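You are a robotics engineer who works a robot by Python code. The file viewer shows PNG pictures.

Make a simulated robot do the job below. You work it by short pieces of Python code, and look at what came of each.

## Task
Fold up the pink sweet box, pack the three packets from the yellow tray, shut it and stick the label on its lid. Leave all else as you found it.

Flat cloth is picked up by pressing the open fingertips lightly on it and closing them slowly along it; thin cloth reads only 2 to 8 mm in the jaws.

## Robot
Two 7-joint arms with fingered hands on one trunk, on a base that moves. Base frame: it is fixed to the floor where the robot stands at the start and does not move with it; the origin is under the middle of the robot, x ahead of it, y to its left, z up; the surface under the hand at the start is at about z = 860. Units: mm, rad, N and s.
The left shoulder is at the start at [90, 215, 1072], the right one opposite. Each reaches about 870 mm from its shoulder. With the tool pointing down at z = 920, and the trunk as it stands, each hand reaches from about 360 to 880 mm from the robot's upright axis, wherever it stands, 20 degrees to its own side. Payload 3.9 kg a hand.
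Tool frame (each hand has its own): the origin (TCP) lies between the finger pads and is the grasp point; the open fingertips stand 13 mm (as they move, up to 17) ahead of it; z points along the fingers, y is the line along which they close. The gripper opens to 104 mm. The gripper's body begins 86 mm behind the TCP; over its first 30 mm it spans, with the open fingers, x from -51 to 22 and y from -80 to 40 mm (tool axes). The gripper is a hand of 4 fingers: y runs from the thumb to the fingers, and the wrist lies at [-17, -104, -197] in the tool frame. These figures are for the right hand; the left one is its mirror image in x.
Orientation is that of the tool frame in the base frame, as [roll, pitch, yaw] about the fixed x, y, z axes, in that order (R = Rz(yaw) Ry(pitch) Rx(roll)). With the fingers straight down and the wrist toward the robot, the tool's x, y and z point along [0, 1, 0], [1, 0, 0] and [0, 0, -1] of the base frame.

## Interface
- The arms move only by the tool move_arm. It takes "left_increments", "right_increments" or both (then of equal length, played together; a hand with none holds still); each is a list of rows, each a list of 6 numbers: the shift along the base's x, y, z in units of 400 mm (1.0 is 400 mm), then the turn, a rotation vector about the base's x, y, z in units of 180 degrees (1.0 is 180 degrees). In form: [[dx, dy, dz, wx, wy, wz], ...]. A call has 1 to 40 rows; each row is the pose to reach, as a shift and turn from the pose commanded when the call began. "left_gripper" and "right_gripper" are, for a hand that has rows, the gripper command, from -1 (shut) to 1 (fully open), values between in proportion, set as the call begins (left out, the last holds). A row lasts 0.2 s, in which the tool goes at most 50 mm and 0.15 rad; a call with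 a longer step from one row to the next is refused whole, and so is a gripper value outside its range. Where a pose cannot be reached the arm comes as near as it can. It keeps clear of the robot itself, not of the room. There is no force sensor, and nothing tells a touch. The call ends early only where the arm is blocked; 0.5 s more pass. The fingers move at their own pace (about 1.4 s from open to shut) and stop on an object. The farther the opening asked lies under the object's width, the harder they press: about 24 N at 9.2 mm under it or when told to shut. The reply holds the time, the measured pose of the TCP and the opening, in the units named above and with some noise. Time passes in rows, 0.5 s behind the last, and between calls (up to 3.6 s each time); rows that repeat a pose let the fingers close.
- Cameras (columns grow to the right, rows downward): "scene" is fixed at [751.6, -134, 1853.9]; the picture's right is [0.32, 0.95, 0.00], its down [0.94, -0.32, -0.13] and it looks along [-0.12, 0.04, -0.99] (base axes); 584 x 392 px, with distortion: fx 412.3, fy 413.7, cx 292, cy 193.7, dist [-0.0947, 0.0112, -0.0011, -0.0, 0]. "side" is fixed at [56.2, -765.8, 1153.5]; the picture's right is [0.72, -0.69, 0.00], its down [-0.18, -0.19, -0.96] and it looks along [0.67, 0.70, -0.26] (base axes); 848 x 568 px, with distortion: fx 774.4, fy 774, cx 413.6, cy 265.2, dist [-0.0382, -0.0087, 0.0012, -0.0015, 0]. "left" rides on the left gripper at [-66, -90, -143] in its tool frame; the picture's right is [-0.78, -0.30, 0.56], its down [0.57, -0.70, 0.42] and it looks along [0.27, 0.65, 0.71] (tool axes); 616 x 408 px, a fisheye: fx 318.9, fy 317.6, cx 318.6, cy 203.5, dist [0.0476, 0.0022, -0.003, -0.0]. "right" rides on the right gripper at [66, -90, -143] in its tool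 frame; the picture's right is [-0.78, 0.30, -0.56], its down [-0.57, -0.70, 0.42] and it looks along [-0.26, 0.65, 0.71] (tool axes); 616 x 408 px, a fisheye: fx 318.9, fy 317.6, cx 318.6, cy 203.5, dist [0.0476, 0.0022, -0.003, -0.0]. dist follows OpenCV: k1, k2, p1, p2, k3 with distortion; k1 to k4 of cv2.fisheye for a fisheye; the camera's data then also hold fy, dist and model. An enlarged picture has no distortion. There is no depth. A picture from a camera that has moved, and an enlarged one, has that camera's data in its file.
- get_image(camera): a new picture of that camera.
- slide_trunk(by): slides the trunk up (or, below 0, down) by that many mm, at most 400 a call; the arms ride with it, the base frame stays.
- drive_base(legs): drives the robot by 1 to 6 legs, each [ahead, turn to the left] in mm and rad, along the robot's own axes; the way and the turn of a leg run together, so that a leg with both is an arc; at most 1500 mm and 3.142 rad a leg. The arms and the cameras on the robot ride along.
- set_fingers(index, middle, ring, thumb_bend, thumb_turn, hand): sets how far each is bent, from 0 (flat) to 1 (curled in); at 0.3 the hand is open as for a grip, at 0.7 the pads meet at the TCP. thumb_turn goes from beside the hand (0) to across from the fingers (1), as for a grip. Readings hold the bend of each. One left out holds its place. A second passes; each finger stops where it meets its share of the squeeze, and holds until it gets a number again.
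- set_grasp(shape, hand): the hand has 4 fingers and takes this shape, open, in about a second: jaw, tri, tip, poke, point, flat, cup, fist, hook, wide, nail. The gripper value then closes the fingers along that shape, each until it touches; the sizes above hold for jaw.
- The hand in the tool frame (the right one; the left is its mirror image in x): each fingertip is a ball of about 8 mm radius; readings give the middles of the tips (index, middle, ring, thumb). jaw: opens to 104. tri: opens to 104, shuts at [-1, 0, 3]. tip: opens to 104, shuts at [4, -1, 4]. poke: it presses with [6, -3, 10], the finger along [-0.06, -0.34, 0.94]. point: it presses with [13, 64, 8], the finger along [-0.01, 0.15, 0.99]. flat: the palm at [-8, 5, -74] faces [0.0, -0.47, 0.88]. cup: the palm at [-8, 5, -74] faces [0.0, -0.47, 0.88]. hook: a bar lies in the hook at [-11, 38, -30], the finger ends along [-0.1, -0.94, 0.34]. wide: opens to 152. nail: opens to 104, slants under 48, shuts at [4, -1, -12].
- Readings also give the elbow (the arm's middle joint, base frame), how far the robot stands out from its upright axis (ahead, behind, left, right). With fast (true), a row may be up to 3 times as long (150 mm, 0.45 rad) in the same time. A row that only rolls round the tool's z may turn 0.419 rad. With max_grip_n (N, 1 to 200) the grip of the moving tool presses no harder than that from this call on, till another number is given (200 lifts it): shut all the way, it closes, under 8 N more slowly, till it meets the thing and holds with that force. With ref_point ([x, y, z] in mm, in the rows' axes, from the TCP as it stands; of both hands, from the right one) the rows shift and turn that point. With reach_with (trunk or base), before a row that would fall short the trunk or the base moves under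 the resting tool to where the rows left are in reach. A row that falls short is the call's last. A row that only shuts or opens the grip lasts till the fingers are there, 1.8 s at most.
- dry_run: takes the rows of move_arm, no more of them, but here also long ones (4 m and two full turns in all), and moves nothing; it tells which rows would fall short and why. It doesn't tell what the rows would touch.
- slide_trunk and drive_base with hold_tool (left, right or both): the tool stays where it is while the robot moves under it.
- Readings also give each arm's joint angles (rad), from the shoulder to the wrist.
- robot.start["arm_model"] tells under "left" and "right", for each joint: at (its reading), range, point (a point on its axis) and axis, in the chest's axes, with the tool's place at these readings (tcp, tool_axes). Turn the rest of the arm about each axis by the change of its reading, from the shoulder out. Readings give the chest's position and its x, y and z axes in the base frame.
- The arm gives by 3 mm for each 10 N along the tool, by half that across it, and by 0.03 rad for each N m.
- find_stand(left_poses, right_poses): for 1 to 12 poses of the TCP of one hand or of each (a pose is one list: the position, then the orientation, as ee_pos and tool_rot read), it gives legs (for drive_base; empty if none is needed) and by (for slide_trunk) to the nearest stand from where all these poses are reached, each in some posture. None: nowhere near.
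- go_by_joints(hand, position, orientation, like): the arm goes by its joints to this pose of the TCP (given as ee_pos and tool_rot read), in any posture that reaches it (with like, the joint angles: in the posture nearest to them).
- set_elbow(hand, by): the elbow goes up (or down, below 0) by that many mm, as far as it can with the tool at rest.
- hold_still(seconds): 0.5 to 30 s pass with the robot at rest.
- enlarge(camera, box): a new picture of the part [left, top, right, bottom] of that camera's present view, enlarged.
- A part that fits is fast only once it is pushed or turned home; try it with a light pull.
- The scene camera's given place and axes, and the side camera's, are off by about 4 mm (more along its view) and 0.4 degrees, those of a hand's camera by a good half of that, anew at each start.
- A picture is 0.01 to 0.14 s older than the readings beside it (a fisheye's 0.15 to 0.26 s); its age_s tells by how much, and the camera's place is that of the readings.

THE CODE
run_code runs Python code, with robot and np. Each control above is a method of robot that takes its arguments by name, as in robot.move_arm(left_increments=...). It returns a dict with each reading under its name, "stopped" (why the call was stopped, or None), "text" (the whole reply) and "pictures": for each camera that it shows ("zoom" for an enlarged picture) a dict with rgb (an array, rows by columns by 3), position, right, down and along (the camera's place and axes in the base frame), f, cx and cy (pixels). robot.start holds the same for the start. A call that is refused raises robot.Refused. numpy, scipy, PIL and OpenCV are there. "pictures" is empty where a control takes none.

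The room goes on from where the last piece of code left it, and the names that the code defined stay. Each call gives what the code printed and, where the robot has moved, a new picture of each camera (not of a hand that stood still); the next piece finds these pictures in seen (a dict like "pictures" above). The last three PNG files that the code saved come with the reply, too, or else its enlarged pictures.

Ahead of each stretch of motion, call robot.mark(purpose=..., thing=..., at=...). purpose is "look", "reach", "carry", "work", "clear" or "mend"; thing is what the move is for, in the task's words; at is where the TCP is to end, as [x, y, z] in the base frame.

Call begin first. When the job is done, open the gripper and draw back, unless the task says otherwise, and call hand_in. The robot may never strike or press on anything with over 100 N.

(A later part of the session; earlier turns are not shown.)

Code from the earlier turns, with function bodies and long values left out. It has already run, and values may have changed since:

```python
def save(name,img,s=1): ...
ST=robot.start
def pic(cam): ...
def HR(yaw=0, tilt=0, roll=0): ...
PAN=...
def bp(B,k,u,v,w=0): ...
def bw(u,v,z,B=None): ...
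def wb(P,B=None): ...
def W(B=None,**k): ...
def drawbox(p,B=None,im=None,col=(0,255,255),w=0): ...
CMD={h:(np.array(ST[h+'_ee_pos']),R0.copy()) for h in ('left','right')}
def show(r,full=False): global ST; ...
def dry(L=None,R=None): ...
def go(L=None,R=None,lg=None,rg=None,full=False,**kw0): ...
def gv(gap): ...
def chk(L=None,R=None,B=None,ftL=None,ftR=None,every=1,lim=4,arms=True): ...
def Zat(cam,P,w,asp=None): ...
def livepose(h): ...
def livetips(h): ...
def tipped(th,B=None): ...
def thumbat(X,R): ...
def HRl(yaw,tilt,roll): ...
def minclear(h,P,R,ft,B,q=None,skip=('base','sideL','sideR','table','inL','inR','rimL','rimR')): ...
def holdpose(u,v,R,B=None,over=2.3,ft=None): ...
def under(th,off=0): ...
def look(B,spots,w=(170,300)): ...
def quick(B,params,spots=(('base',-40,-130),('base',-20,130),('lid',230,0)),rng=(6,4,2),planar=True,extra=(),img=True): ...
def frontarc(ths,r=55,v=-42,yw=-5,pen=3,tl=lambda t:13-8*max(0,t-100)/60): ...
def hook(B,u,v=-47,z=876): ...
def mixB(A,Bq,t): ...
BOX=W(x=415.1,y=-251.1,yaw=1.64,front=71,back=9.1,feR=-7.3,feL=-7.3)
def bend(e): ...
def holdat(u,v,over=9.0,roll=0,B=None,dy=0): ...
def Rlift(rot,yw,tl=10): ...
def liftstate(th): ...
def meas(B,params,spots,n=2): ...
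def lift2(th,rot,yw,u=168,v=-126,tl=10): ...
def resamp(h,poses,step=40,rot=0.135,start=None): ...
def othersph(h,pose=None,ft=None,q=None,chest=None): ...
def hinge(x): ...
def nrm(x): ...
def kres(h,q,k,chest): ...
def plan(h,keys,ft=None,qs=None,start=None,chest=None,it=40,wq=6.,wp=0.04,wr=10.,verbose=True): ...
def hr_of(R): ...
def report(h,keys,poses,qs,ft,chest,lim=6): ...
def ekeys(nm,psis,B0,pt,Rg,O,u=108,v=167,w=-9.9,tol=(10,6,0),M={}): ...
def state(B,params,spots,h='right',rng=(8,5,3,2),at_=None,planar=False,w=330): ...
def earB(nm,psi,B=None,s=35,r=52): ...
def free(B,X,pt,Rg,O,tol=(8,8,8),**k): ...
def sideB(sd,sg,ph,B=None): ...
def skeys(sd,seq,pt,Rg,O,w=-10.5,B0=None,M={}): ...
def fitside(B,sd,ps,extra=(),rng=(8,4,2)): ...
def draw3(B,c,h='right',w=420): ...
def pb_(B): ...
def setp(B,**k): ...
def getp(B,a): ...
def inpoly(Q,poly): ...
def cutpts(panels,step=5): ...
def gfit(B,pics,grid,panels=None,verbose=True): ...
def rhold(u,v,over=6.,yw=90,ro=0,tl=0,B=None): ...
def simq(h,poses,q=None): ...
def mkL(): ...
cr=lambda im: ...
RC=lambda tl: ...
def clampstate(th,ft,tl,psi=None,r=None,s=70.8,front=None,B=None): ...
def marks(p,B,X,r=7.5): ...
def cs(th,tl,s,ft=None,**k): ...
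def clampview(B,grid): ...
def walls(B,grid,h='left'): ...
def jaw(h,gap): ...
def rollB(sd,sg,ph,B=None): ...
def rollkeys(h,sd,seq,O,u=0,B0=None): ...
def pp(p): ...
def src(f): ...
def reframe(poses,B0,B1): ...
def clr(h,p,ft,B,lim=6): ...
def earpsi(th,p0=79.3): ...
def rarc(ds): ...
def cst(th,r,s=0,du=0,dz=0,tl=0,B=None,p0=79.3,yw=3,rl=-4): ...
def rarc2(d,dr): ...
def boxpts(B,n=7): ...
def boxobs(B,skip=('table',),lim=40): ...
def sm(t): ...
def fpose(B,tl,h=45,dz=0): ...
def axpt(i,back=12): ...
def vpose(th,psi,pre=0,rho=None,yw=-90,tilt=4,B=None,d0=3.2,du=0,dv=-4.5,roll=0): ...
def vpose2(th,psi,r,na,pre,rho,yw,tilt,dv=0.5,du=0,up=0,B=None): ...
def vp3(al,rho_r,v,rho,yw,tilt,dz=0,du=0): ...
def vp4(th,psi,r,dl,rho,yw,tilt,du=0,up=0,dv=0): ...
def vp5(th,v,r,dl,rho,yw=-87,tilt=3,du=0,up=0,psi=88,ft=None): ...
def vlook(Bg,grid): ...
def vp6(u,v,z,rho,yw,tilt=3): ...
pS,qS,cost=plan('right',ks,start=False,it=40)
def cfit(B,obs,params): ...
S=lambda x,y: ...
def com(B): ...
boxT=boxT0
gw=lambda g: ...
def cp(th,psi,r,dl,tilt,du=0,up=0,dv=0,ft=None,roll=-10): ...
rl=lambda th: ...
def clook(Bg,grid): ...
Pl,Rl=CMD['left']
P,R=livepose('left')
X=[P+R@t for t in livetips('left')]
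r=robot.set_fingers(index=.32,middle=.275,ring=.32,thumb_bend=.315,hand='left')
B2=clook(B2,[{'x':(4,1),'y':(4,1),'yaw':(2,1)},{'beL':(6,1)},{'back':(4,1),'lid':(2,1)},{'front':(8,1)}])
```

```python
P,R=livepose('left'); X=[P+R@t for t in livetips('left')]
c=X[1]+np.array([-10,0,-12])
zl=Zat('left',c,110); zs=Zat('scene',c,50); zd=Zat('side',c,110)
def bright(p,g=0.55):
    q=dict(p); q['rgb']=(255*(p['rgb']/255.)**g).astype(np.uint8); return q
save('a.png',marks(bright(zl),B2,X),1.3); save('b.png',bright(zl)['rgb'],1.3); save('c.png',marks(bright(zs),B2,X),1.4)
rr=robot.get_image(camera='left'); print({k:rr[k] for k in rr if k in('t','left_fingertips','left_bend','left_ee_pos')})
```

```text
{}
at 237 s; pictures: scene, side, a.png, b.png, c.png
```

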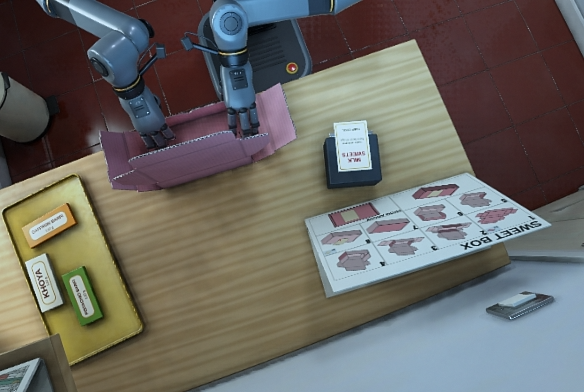

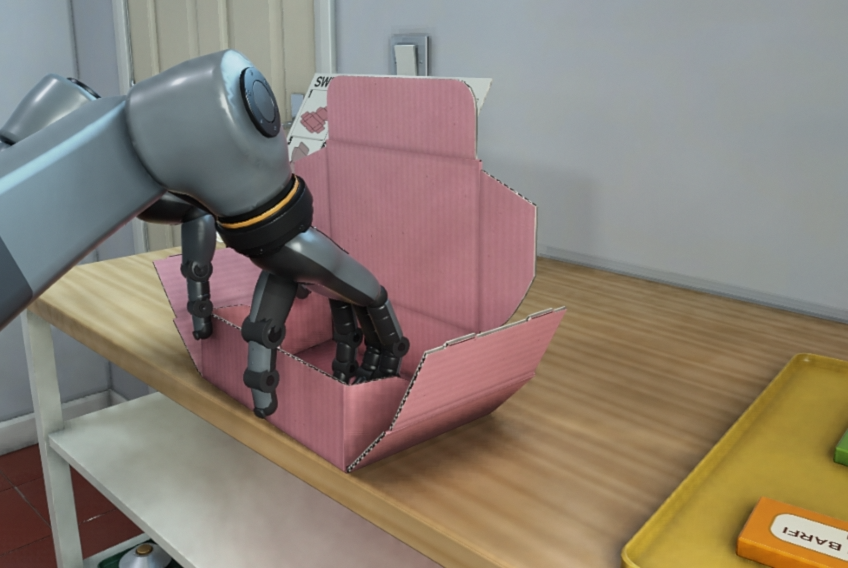

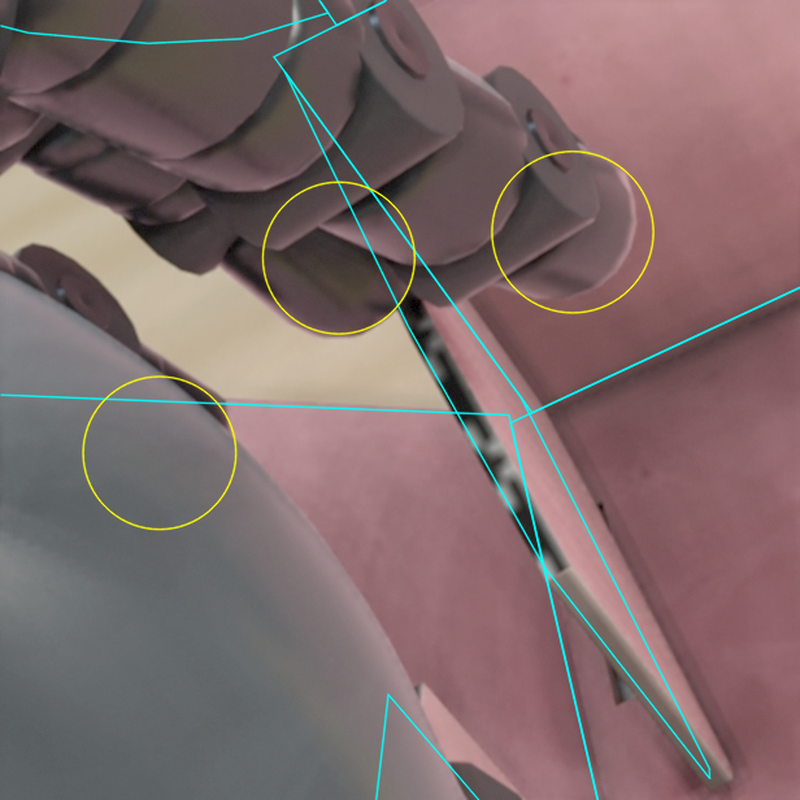

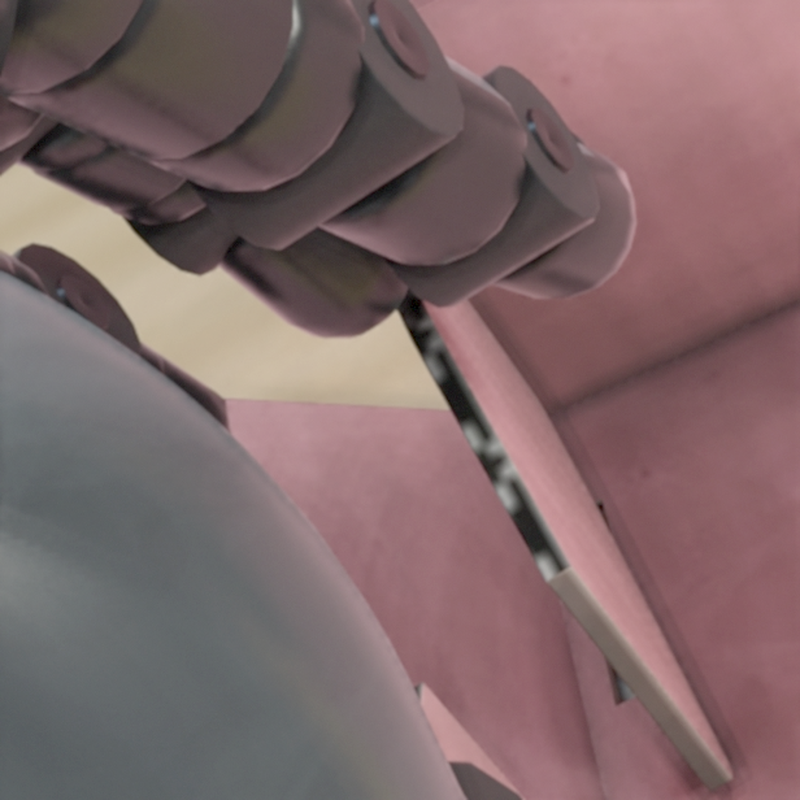

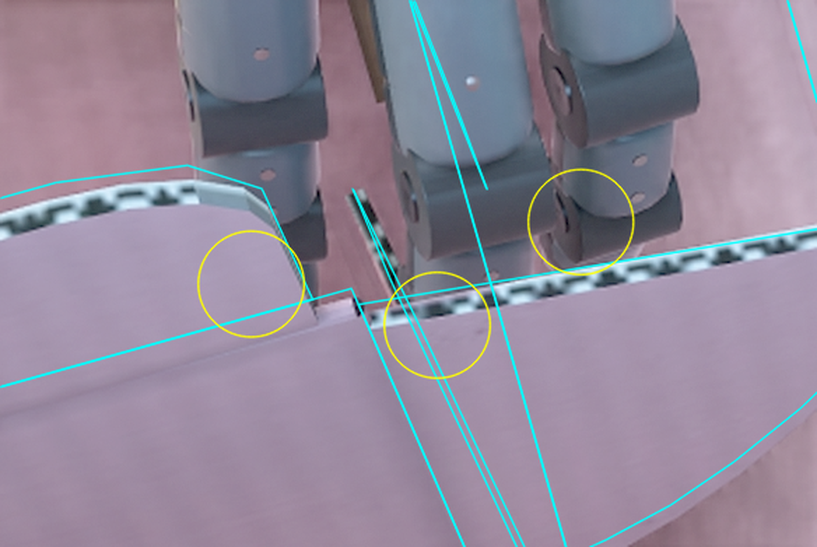

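```python
r=robot.set_fingers(thumb_bend=.33,hand='left'); show(r)
print(livetips('left'),ST['left_bend'])
B2=clook(B2,[{'x':(3,1),'y':(3,1),'yaw':(2,1)},{'beL':(6,1)},{'back':(4,1),'lid':(2,1)},{'front':(8,1)}])
```

```text
t 238.0 stopped None chest [-86.8, 0.6, 1177.5]
  left [ 419.2 -157.8  927.6] dev [-0.2  0.4  6. ] [-0.  -1.6  0.1] gap 91.0 q [ 1.   0.3 -1.3  1.9  0.2 -1.5  1.7]
  right [ 370.9 -318.6  907.8] dev [ 2.   0.2 -0. ] [ 0.  -0.4 -0.1] gap 61.2 q [-0.1  1.1 -0.1  2.4  0.8 -1.4  0.7]
[[-12.7  51.6   4.9]
 [ 10.8  64.3   5.2]
 [ 34.3  56.5  -0.2]
 [ -1.4 -53.2   3.6]] [0.34, 0.27, 0.32, 0.36, 0.98]
[[ 0.5 -7.7  3.8]
 [ 0.5  3.6  4.1]
 [-0.2 -4.4  0.8]
 [-1.2  7.7  4.1]]
gfit {'x': 445.1, 'y': -256.3, 'yaw': -2.7, 'beL': 99.9, 'back': 91.7, 'lid': -0.5, 'front': 93.9} 944
middle in ear: h 70.4 r 39.5 w -2.3  thumb: h 55.0 v 90.2 w -13.1
at 238 s; pictures: scene, side, a.png, b.png, c.png
```

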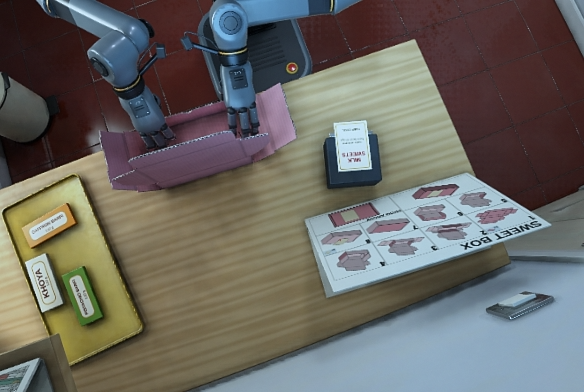

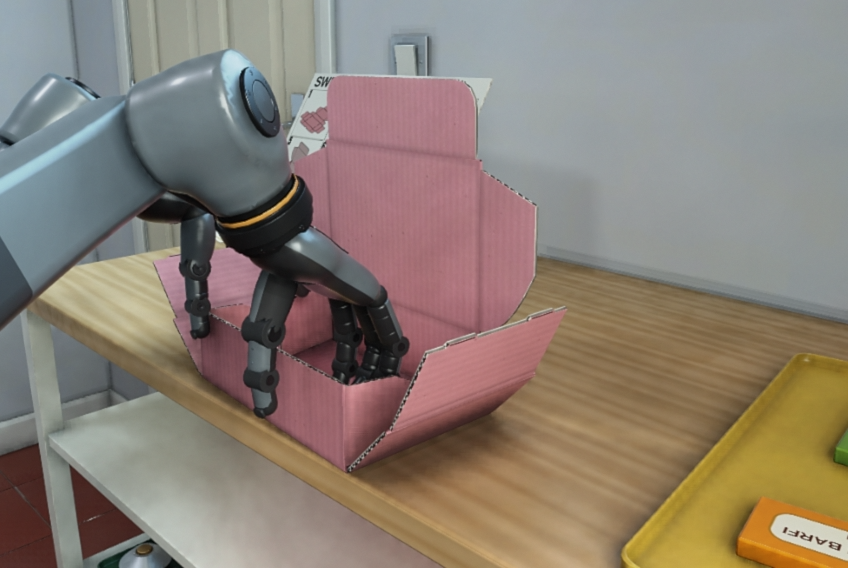

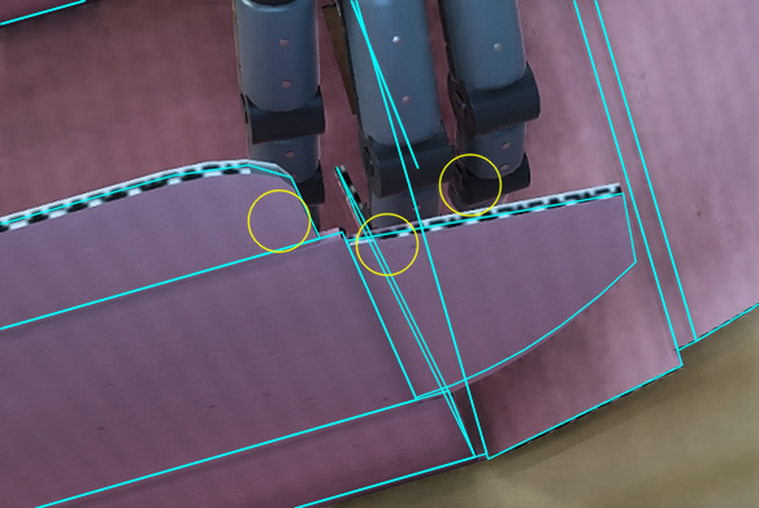

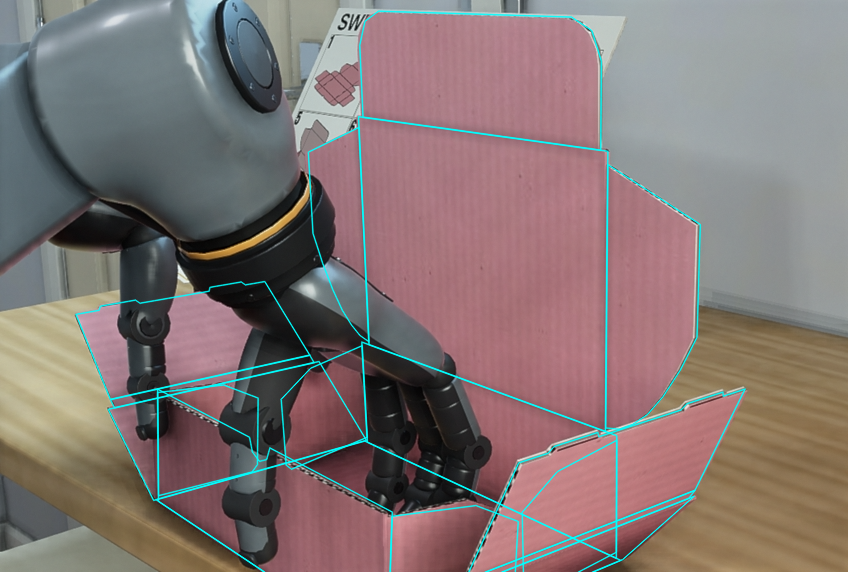

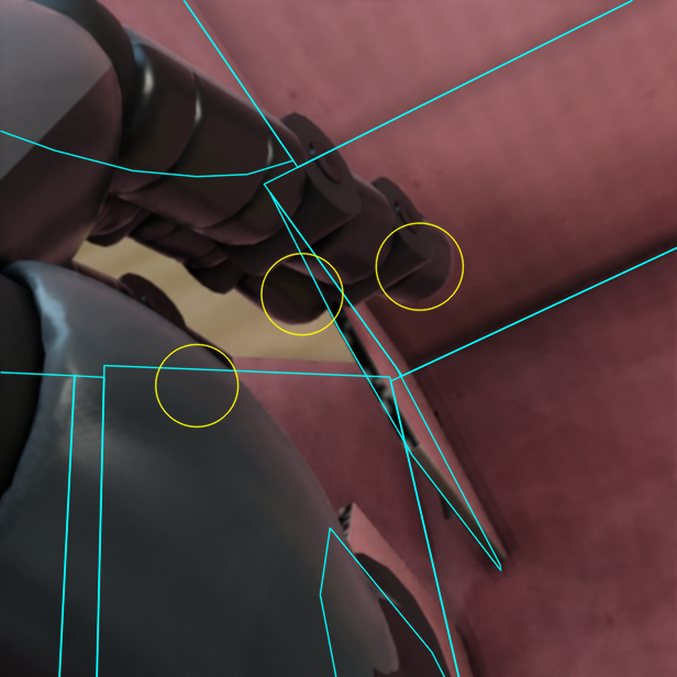

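```python
Bprev=dict(x=443.6,y=-249.9,yaw=0.7)
BOX.update({k:round(float(B2[k]),1) for k in B2}); BOX.update(front=91,sideR=47.7,rimR=8.1,inR=8.1,feR=88,beR=88)
pS2=reframe(pS,Bprev,BOX)
Pr,Rr=CMD['right']
K=[(Pr+np.array([-1,0,34.]),Rr),(np.array([368,-326,968.]),HR(10,-3,0)),(np.array([385,-370,1010.]),HR(40,8,-3)),(np.array([415,-450,1020.]),HR(70,20,-10)),(np.array([424,-500,994.]),HR(80,28,-14)),(np.array([426.5,-503,956.]),HR(83,34,-16))]
Rap=resamp('right',K,step=31,rot=0.14)
chk(R=Rap,B=BOX,ftL=livetips('left')+np.array([0,0,-20]),ftR=jaw('right',60),lim=9)
dry(R=Rap+pS2)
print([pp(p) for p in pS2[:4]])
```

```text
0  |L thumbtip/front:3 thumb/front:8 |R  
1  |L thumbtip/front:3 thumb/front:8 |R  
2  |L thumbtip/front:3 thumb/front:8 |R  
3  |L thumbtip/front:3 thumb/front:8 |R  
4  |L thumbtip/front:3 thumb/front:8 |R  
5  |L thumbtip/front:3 thumb/front:8 |R  
6  |L thumbtip/front:3 thumb/front:8 |R  
7  |L thumbtip/front:3 thumb/front:8 |R  
8  |L thumbtip/front:3 thumb/front:8 |R  
9  |L thumbtip/front:3 thumb/front:8 |R  
10  |L thumbtip/front:3 thumb/front:8 |R  
11  |L thumbtip/front:3 thumb/front:8 |R  
12  |L thumbtip/front:3 thumb/front:8 |R  
13  |L thumbtip/front:3 thumb/front:8 |R index/inR:8 indextip/inR:9 
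q end [ 1.   0.3 -1.3  1.9  0.2 -1.5  1.7] [ 0.4  0.9  0.5  1.   1.9 -1.9 -1.6]
DRY ['every row is in reach']
[([428.3, -480.3, 955.9], [83.0, 37.0, -15.0]), ([432.0, -452.5, 966.8], [83.0, 40.0, -12.0]), ([434.3, -422.2, 973.5], [84.0, 42.0, -10.0]), ([436.2, -393.9, 971.3], [85.0, 45.0, -7.0])]
at 238 s; pictures: scene, side
```

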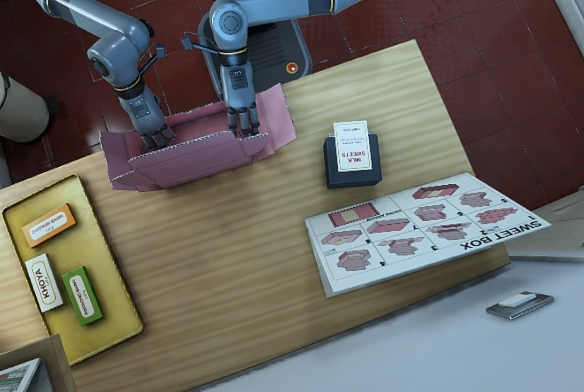

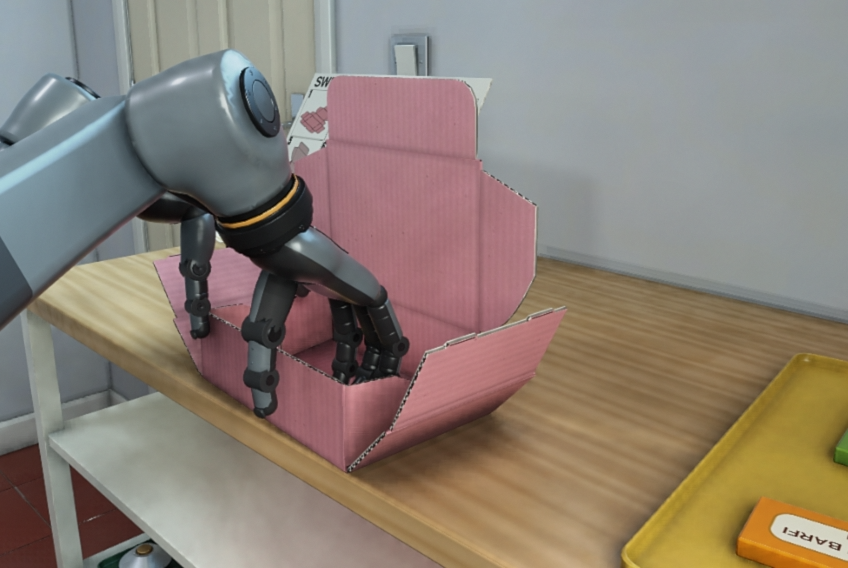

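```python
robot.mark(purpose='reach', thing='right side panel of the sweet box', at=np.round(Rap[-1][0]).tolist())
r=go(R=Rap)
B2=clook(BOX,[{'x':(2,1),'y':(2,1),'yaw':(1,1)},{'beL':(4,1)},{'back':(3,1)}])
```

```text
t 241.2 stopped None chest [-86.6, 0.1, 1177.5]
  left [ 419.4 -158.1  927.5] dev [0.  0.1 5.9] [-0.2 -1.6  0. ] gap 92.2 q [ 1.   0.3 -1.3  1.9  0.2 -1.5  1.7]
  right [ 427.3 -504.6  956.5] dev [ 0.8 -1.6  0.5] [ 0.4 -0.2  0.1] gap 61.6 q [ 0.4  1.   0.4  1.   2.  -1.9 -1.6]
  TXT ["right joints allow a turn about the tool's z of: [4.538, -0.349]"]
[[ 0.5 -6.8  3.9]
 [ 0.2  3.7  3.1]
 [-0.2 -4.4  0.8]
 [-1.2  6.7  4. ]]
gfit {'x': 445.8, 'y': -256.2, 'yaw': -2.4, 'beL': 101.2, 'back': 91.7} 927
middle in ear: h 71.2 r 39.4 w -2.6  thumb: h 55.4 v 90.3 w -11.2
at 241 s; pictures: scene, right, side, a.png, b.png, c.png
```

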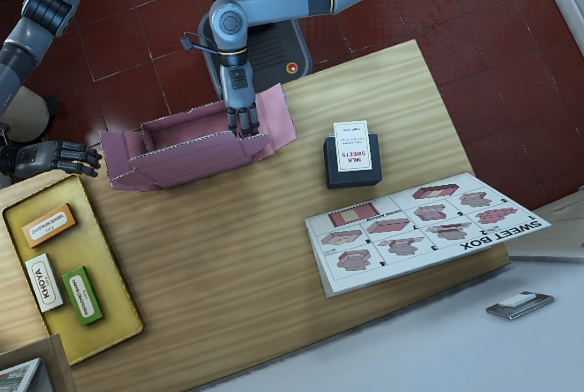

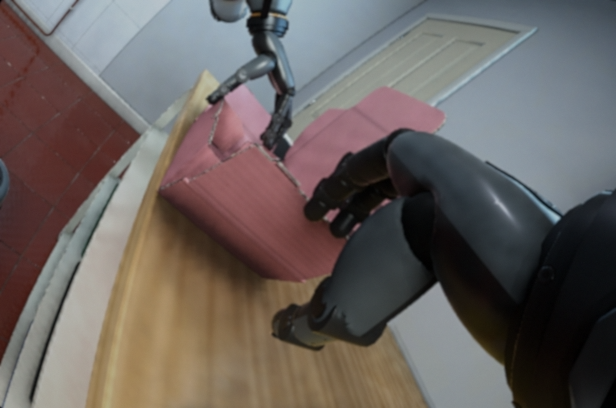

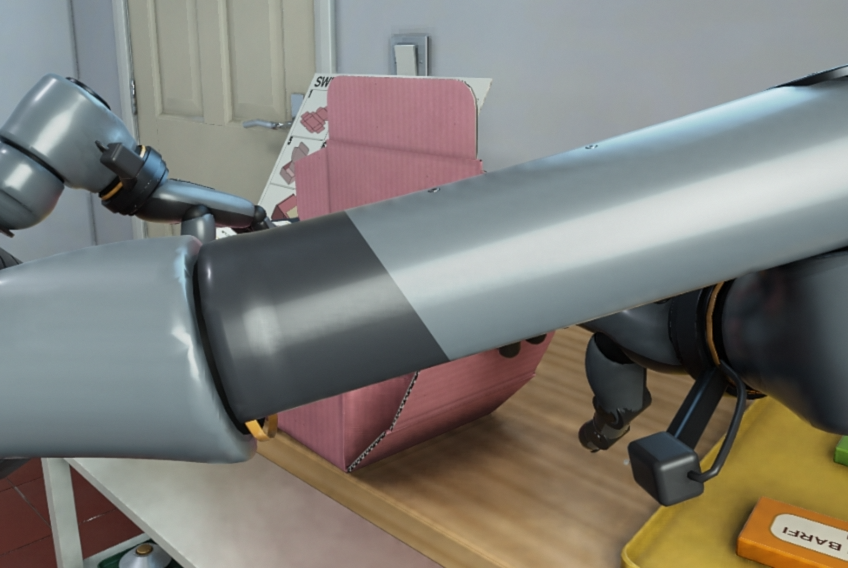

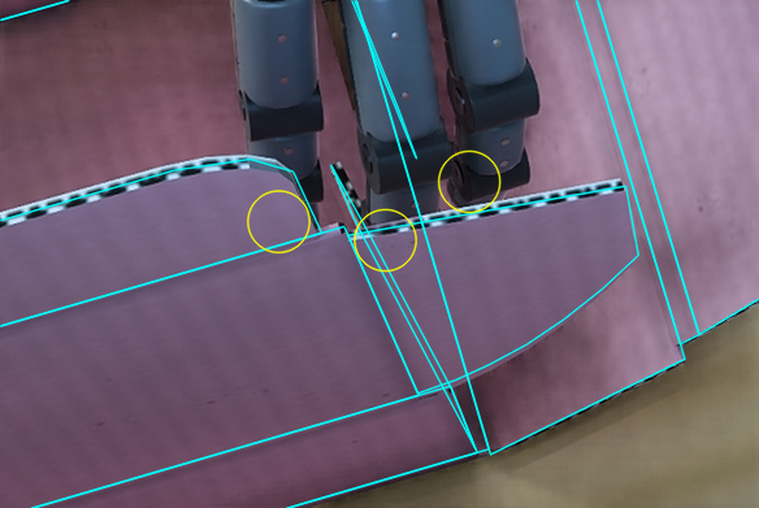

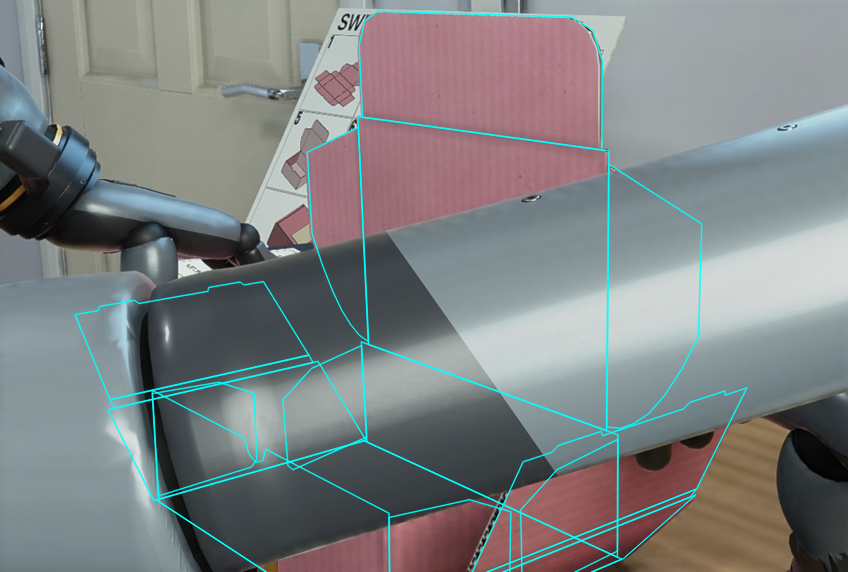

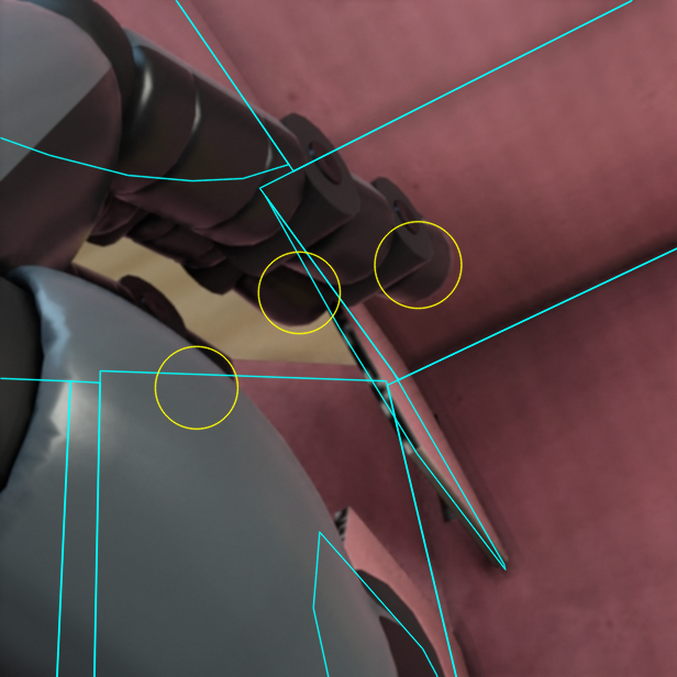

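```python
robot.mark(purpose='work', thing='right side panel of the sweet box', at=np.round(pS2[5][0]).tolist())
p=resamp('right',pS2[:4],step=17)+resamp('right',pS2[4:6],step=7,start=pS2[3])
print(len(p))
r=go(R=p)
def rlook(Bg,grid,sd='R'):
    s=-1 if sd=='R' else 1
    h,o=('right','left') if sd=='R' else ('left','right')
    P,R=livepose(h); X=[P+R@t for t in livetips(h)]
    c=bw(0,s*100,925,Bg)
    zs=Zat('scene',bw(20,0,930,Bg),210); zs2=Zat('scene',c,110); zo=Zat(o,c,260); ph=pic(h); zd=Zat('side',c,300)
    B2=gfit(Bg,[zs,zs2,zo,ph,zd],grid)
    T=boxT(B2)['in'+sd]; print('tips in panel',[(T[0].T@(x-T[1])*np.array([1,s,1])-np.array([0,191.5,0])).round(1).tolist() for x in X[:3]])
    T=boxT(B2)['side'+sd]; print('thumb on side',(T[0].T@(X[3]-T[1])*np.array([1,s,1])-np.array([0,116.5,0])).round(1), 'tips',livetips(h).round(0).tolist())
    save('a.png',marks(zs2,B2,X),1.4); save('b.png',marks(bright(zo,.7),B2,X),1.2); save('c.png',drawbox(ph,B2),1.4)
    return B2
B2=rlook(rollB('R',89,36,BOX),[{'x':(3,1),'y':(6,1),'yaw':(2,1)},{'sideR':(6,2),'phiR':(14,2)},{'back':(4,2)},{'front':(4,2)}])
```

```text
11
t 244.4 stopped None chest [-85.2, -0.1, 1178.1]
  left [ 419.2 -159.   921.1] dev [-0.2 -0.8 -0.5] [-0.   0.   0.1] gap 95.7 q [ 1.   0.3 -1.3  1.9  0.2 -1.5  1.7]
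  right [ 437.8 -374.8  956.2] dev [ 1.5  0.  -0. ] [-0.1 -0.2  0.1] gap 60.4 q [ 0.3  0.8  0.4  1.2  2.1 -1.8 -1.4]
  TXT ["right joints allow a turn about the tool's z of: [4.363, -0.698]"]
gfit {'x': 448.0, 'y': -249.9, 'yaw': -1.2, 'sideR': 95.0, 'phiR': 30.0, 'back': 98.5, 'front': 84.2} 254
tips in panel [[-16.5, 44.9, -15.9], [4.5, 43.7, -19.4], [25.7, 43.2, -27.1]]
thumb on side [-11.3  61.2 -38.6] tips [[10.0, 38.0, 4.0], [-11.0, 38.0, 4.0], [-33.0, 37.0, -0.0], [-0.0, -39.0, 3.0]]
at 244 s; pictures: scene, right, left, side, a.png, b.png, c.png
```

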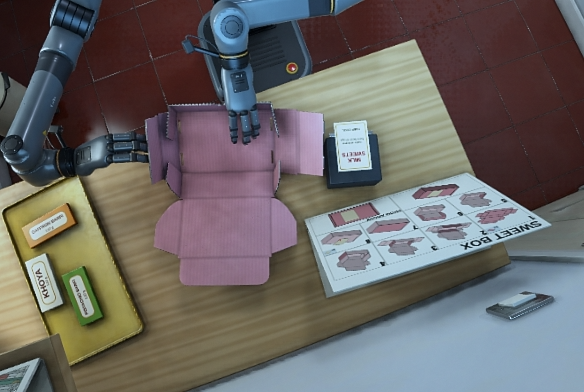

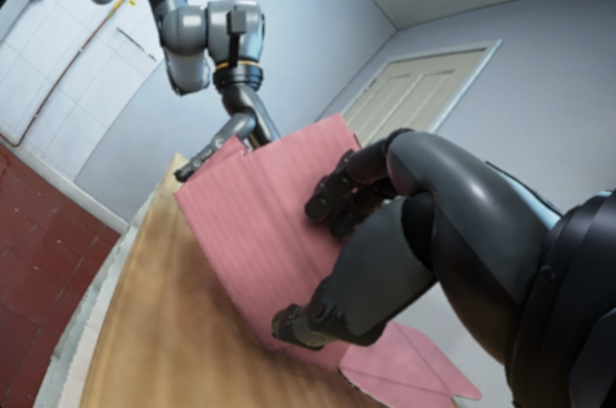

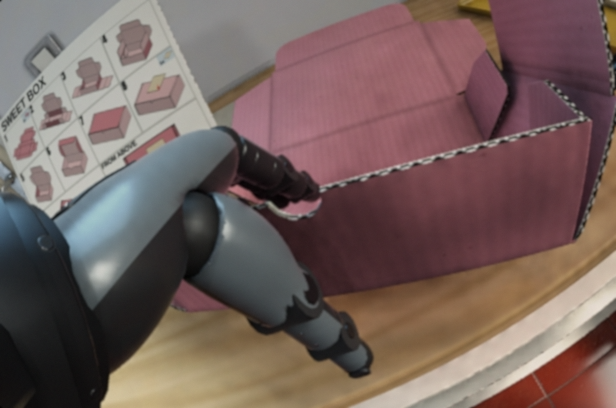

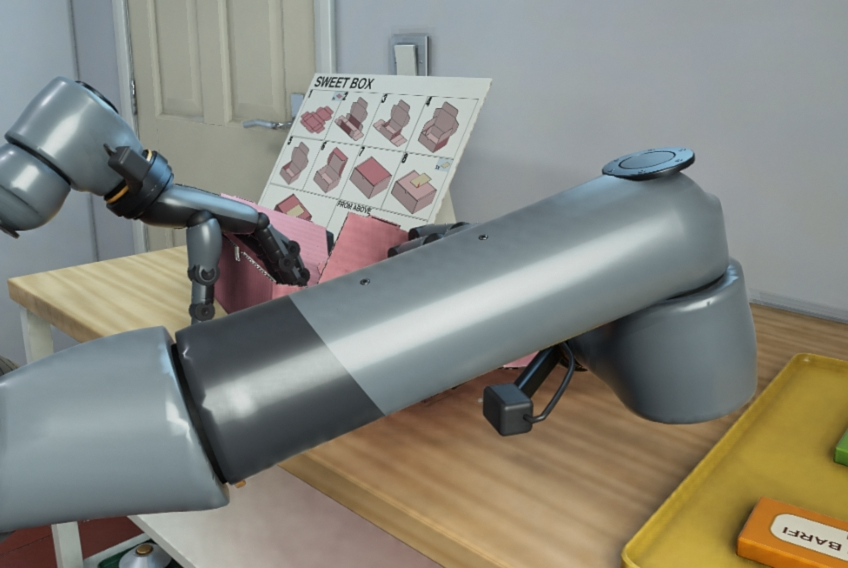

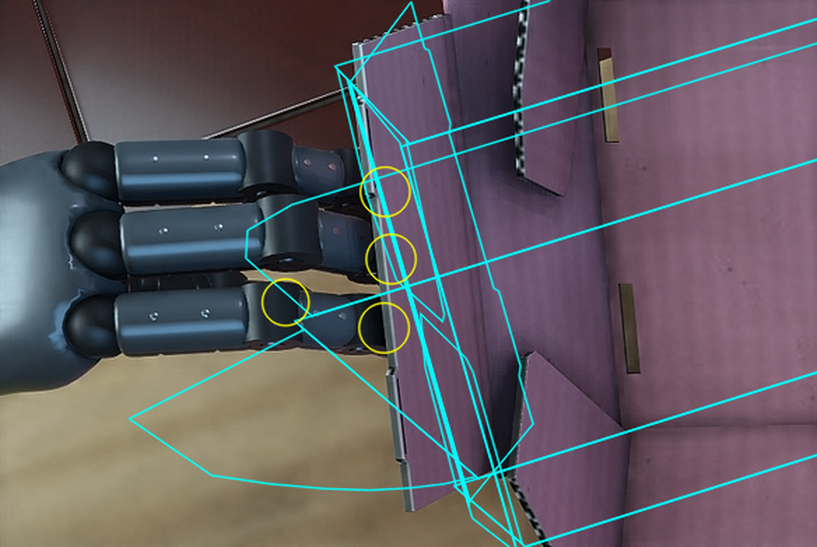

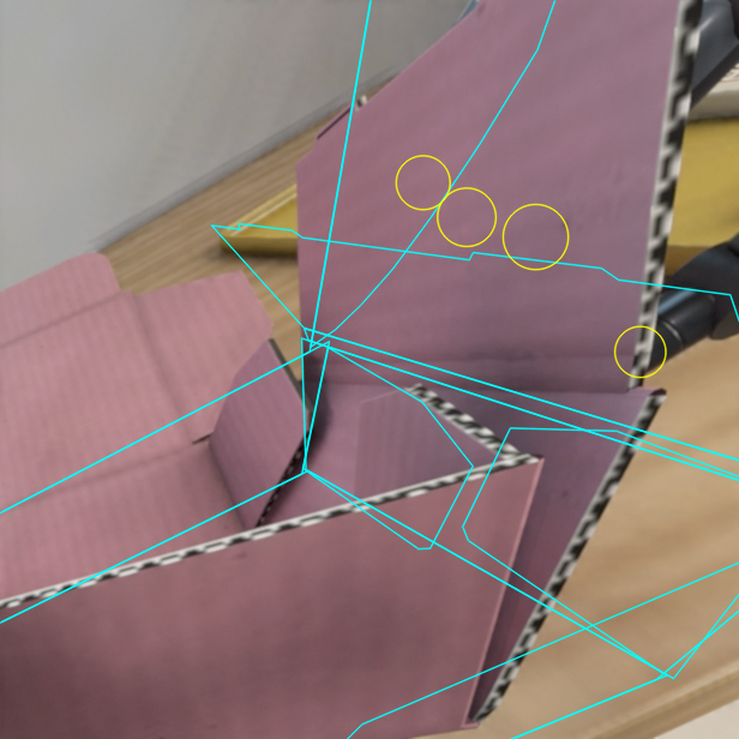

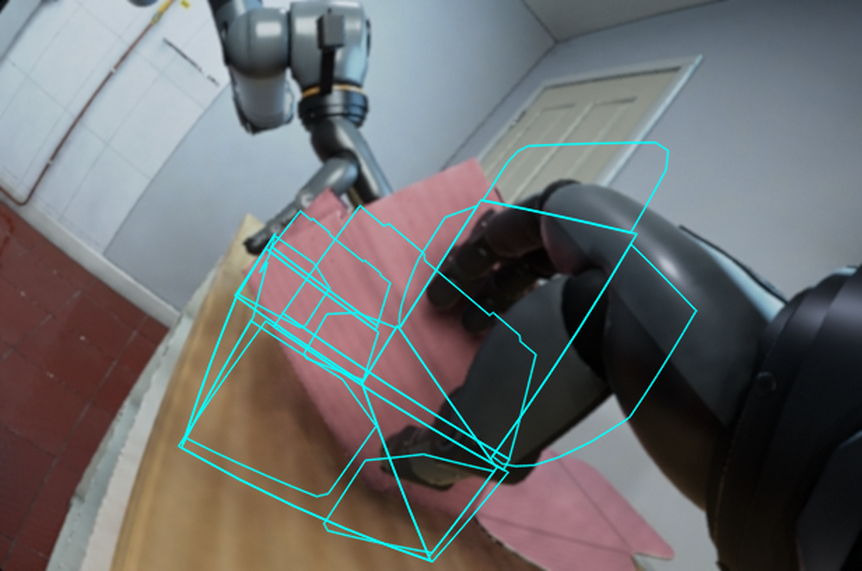

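```python
zs=Zat('scene',np.array([560,-240,900.]),280); zd=pic('side'); pl=pic('left'); pr=pic('right')
save('a.png',zs['rgb'],1.6)
ps=pic('scene')
obs=[(ps,'front',(-142,-113.3),(168,105)),(ps,'front',(-142,113.3),(271,102)),(ps,'base',(74,-113.3),(181,172)),(ps,'base',(74,113.3),(273,170)),(ps,'wingL',(260,164.2),(297,245)),(ps,'wingR',(260,-164.2),(154,247)),(ps,'inL',(-68.3,257.5),(323,113)),(ps,'inL',(68.3,257.5),(324,176)),
(pl,'front',(-142,-113.3),(588,120)),(pl,'base',(-74,-113.3),(574,241))]
Bc=cfit(W(BOX,x=490,y=-215,yaw=-17,back=38,front=70,pitch=12,sideL=38,sideR=70,beL=77,beR=77,feL=77,feR=77,lid=-1),obs,['x','y','yaw','pitch','front','back','sideL'])
B2=gfit(Bc,[zs,pl,pr],[{'x':(4,1),'y':(4,1),'yaw':(2,1)},{'pitch':(4,1),'back':(4,1)},{'front':(6,1)},{'sideR':(16,2),'phiR':(12,2)},{'sideL':(8,2)},{'beL':(20,2)},{'feL':(14,2)},{'beR':(14,2)},{'feR':(14,2)}])
save('a.png',drawbox(zs,B2),1.6); save('b.png',drawbox(pl,B2),1.4); save('c.png',drawbox(pr,B2),1.4)
print([bp(B2,'base',u,v,0).round(1).tolist() for u in(-74,74) for v in (-116,116)], bp(B2,'tuck',350,0,0), boxobs(B2))
for h in ('left','right'):
    P,R=livepose(h); print(h,clr(h,(P,R),livetips(h),B2,10),[wb(P+R@t,B2).round(0).tolist() for t in livetips(h)])
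```

```text
rms 3.86 {'x': 456.3, 'y': -198.4, 'yaw': -16.4, 'pitch': 35.3, 'front': 65.2, 'back': 46.4, 'sideL': 26.9}
gfit {'x': 459.7, 'y': -200.1, 'yaw': -15.2, 'pitch': 35.3, 'back': 41.5, 'front': 64.9, 'sideR': 73.6, 'phiR': 6.2, 'sideL': 30.2, 'beL': 75.0, 'feL': 64.7, 'beR': 76.7, 'feR': 68.5} 334
[[370.9, -296.1, 904.2], [431.8, -72.3, 904.2], [487.6, -327.9, 818.8], [548.5, -104.0, 818.8]] [ 783.1 -288.   845. ] inL/block:9 inL/label:30 wingL/card:32
left ring/front:4 [[-34.0, 31.0, 925.0], [-29.0, 56.0, 923.0], [-38.0, 77.0, 920.0], [-114.0, 12.0, 912.0]]
right ring/inR:-9 middle/inR:-9 ringtip/inR:-8 middletip/inR:-8 indextip/inR:-4 index/inR:-3 [[-62.0, -148.0, 982.0], [-45.0, -146.0, 983.0], [-30.0, -148.0, 987.0], [-15.0, -199.0, 926.0]]
at 244 s; pictures: scene, side, a.png, b.png, c.png
```

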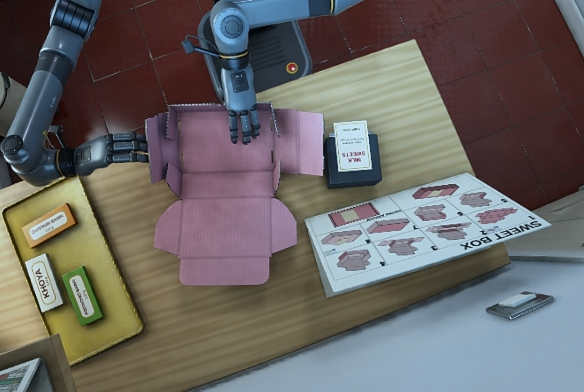

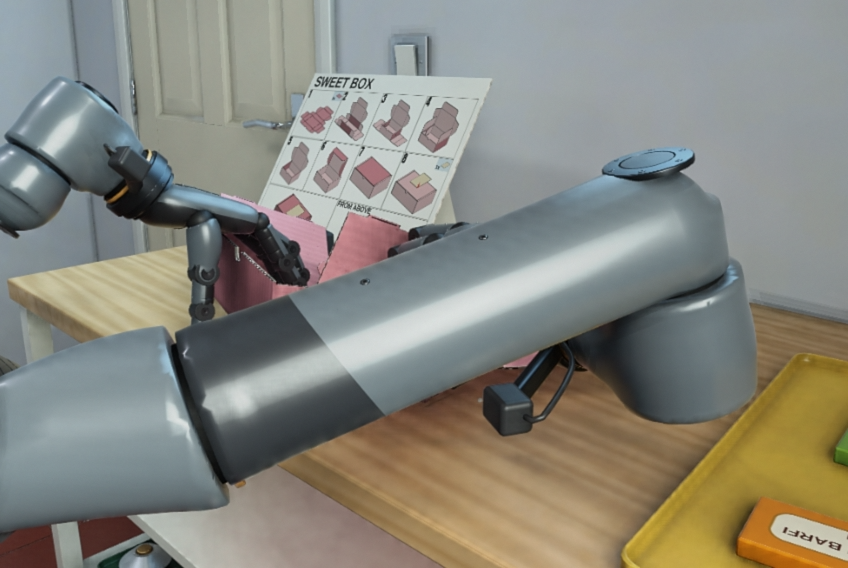

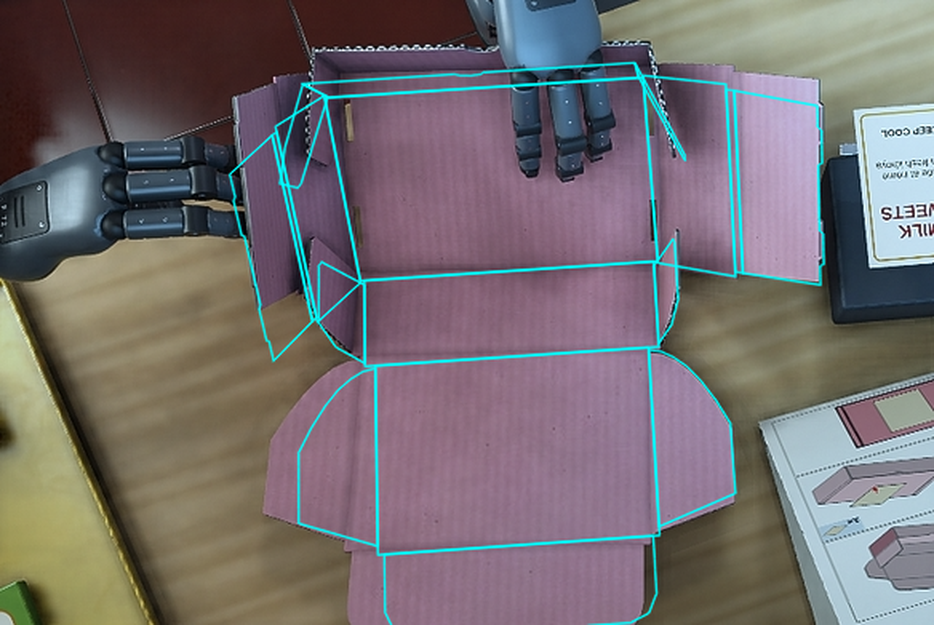

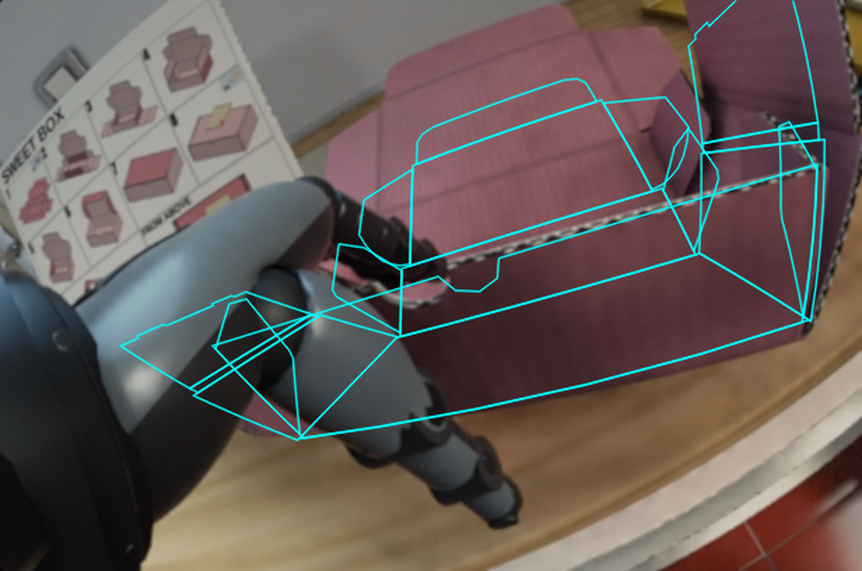

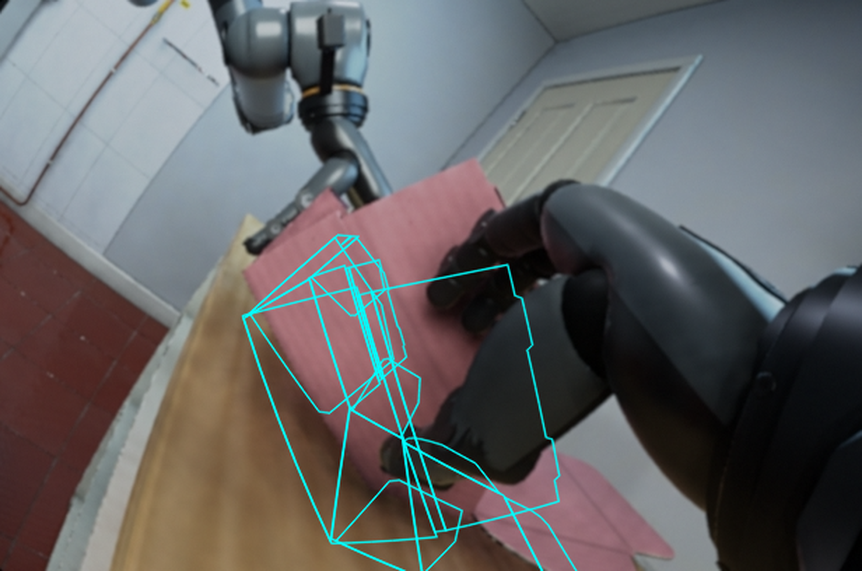

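```python
import inspect
print(PAN)
zs=Zat('scene',np.array([500,-230,930.]),300); zd=Zat('side',np.array([490,-250,960.]),560); pr=pic('right'); pl=pic('left')
save('a.png',zs['rgb'],1.3); save('b.png',zd['rgb'],1.2); save('c.png',np.vstack([pl['rgb'],pr['rgb']]),1.3)
```

```text
{'base': (None, None, None, [(-74, -116.5), (74, -116.5), (74, 116.5), (-74, 116.5)]), 'front': ('base', (-74, 0), (0, 1), [(-74, -113.3), (-74, 113.3), (-142, 113.3), (-142, 10), (-135, 7), (-132, 0), (-135, -7), (-142, -10), (-142, -113.3)]), 'back': ('base', (74, 0), (0, -1), [(74, -113.3), (143, -113.3), (143, 113.3), (74, 113.3)]), 'lid': ('back', (143, 0), (0, -1), [(143, -105.3), (287.5, -105.3), (287.5, 105.3), (143, 105.3)]), 'tuck': ('lid', (287.5, 0), (0, -1), [(287.5, -100.5), (330, -100.5), (344, -94), (350, -80), (350, 80), (344, 94), (330, 100.5), (287.5, 100.5)]), 'feL': ('front', (0, 113.3), (1, 0), [(-77.5, 113.3), (-77.5, 179), (-81.5, 183), (-124.5, 183), (-137, 158), (-140, 113.3)]), 'beL': ('back', (0, 113.3), (1, 0), [(77.5, 113.3), (77.5, 179), (81.5, 183), (124.5, 183), (137.5, 158), (140.5, 113.3)]), 'sideL': ('base', (0, 116.5), (1, 0), [(-75.5, 116.5), (75.5, 116.5), (75.5, 185), (-75.5, 185)]), 'rimL': ('sideL', (0, 185), (1, 0), [(-71.5, 185), (71.5, 185), (71.5, 191.5), (-71.5, 191.5)]), 'inL': ('rimL', (0, 191.5), (1, 0), [(-71.5, 191.5), (71.5, 191.5), (68.3, 257.5), (53, 257.5), (51, 260.5), (27, 260.5), (25, 257.5), (-25, 257.5), (-27, 260.5), (-51, 260.5), (-53, 257.5), (-68.3, 257.5)]), 'wingL': ('lid', (0, 105.3), (1, 0), [(145, 105.3), (147, 115), (152, 124), (160, 134), (172, 144), (188, 154.5), (206.5, 164.2), (260, 164.2), (281, 105.3)]), 'feR': ('front', (0, -113.3), (-1, 0), [(-77.5, -113.3), (-77.5, -179), (-81.5, -183), (-124.5, -183), (-137, -158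), (-140, -113.3)]), 'beR': ('back', (0, -113.3), (-1, 0), [(77.5, -113.3), (77.5, -179), (81.5, -183), (124.5, -183), (137.5, -158), (140.5, -113.3)]), 'sideR': ('base', (0, -116.5), (-1, 0), [(-75.5, -116.5), (75.5, -116.5), (75.5, -185), (-75.5, -185)]), 'rimR': ('sideR', (0, -185), (-1, 0), [(-71.5, -185), (71.5, -185), (71.5, -191.5), (-71.5, -191.5)]), 'inR': ('rimR', (0, -191.5), (-1, 0), [(-71.5, -191.5), (71.5, -191.5), (68.3, -257.5), (53, -257.5), (51, -260.5), (27, -260.5), (25, -257.5), (-25, -257.5), (-27, -260.5), (-51, -260.5), (-53, -257.5), (-68.3, -257.5)]), 'wingR': ('lid', (0, -105.3), (-1, 0), [(145, -105.3), (147, -115), (152, -124), (160, -134), (172, -144), (188, -154.5), (206.5, -164.2), (260, -164.2), (281, -105.3)])}
at 244 s; pictures: a.png, b.png, c.png
```

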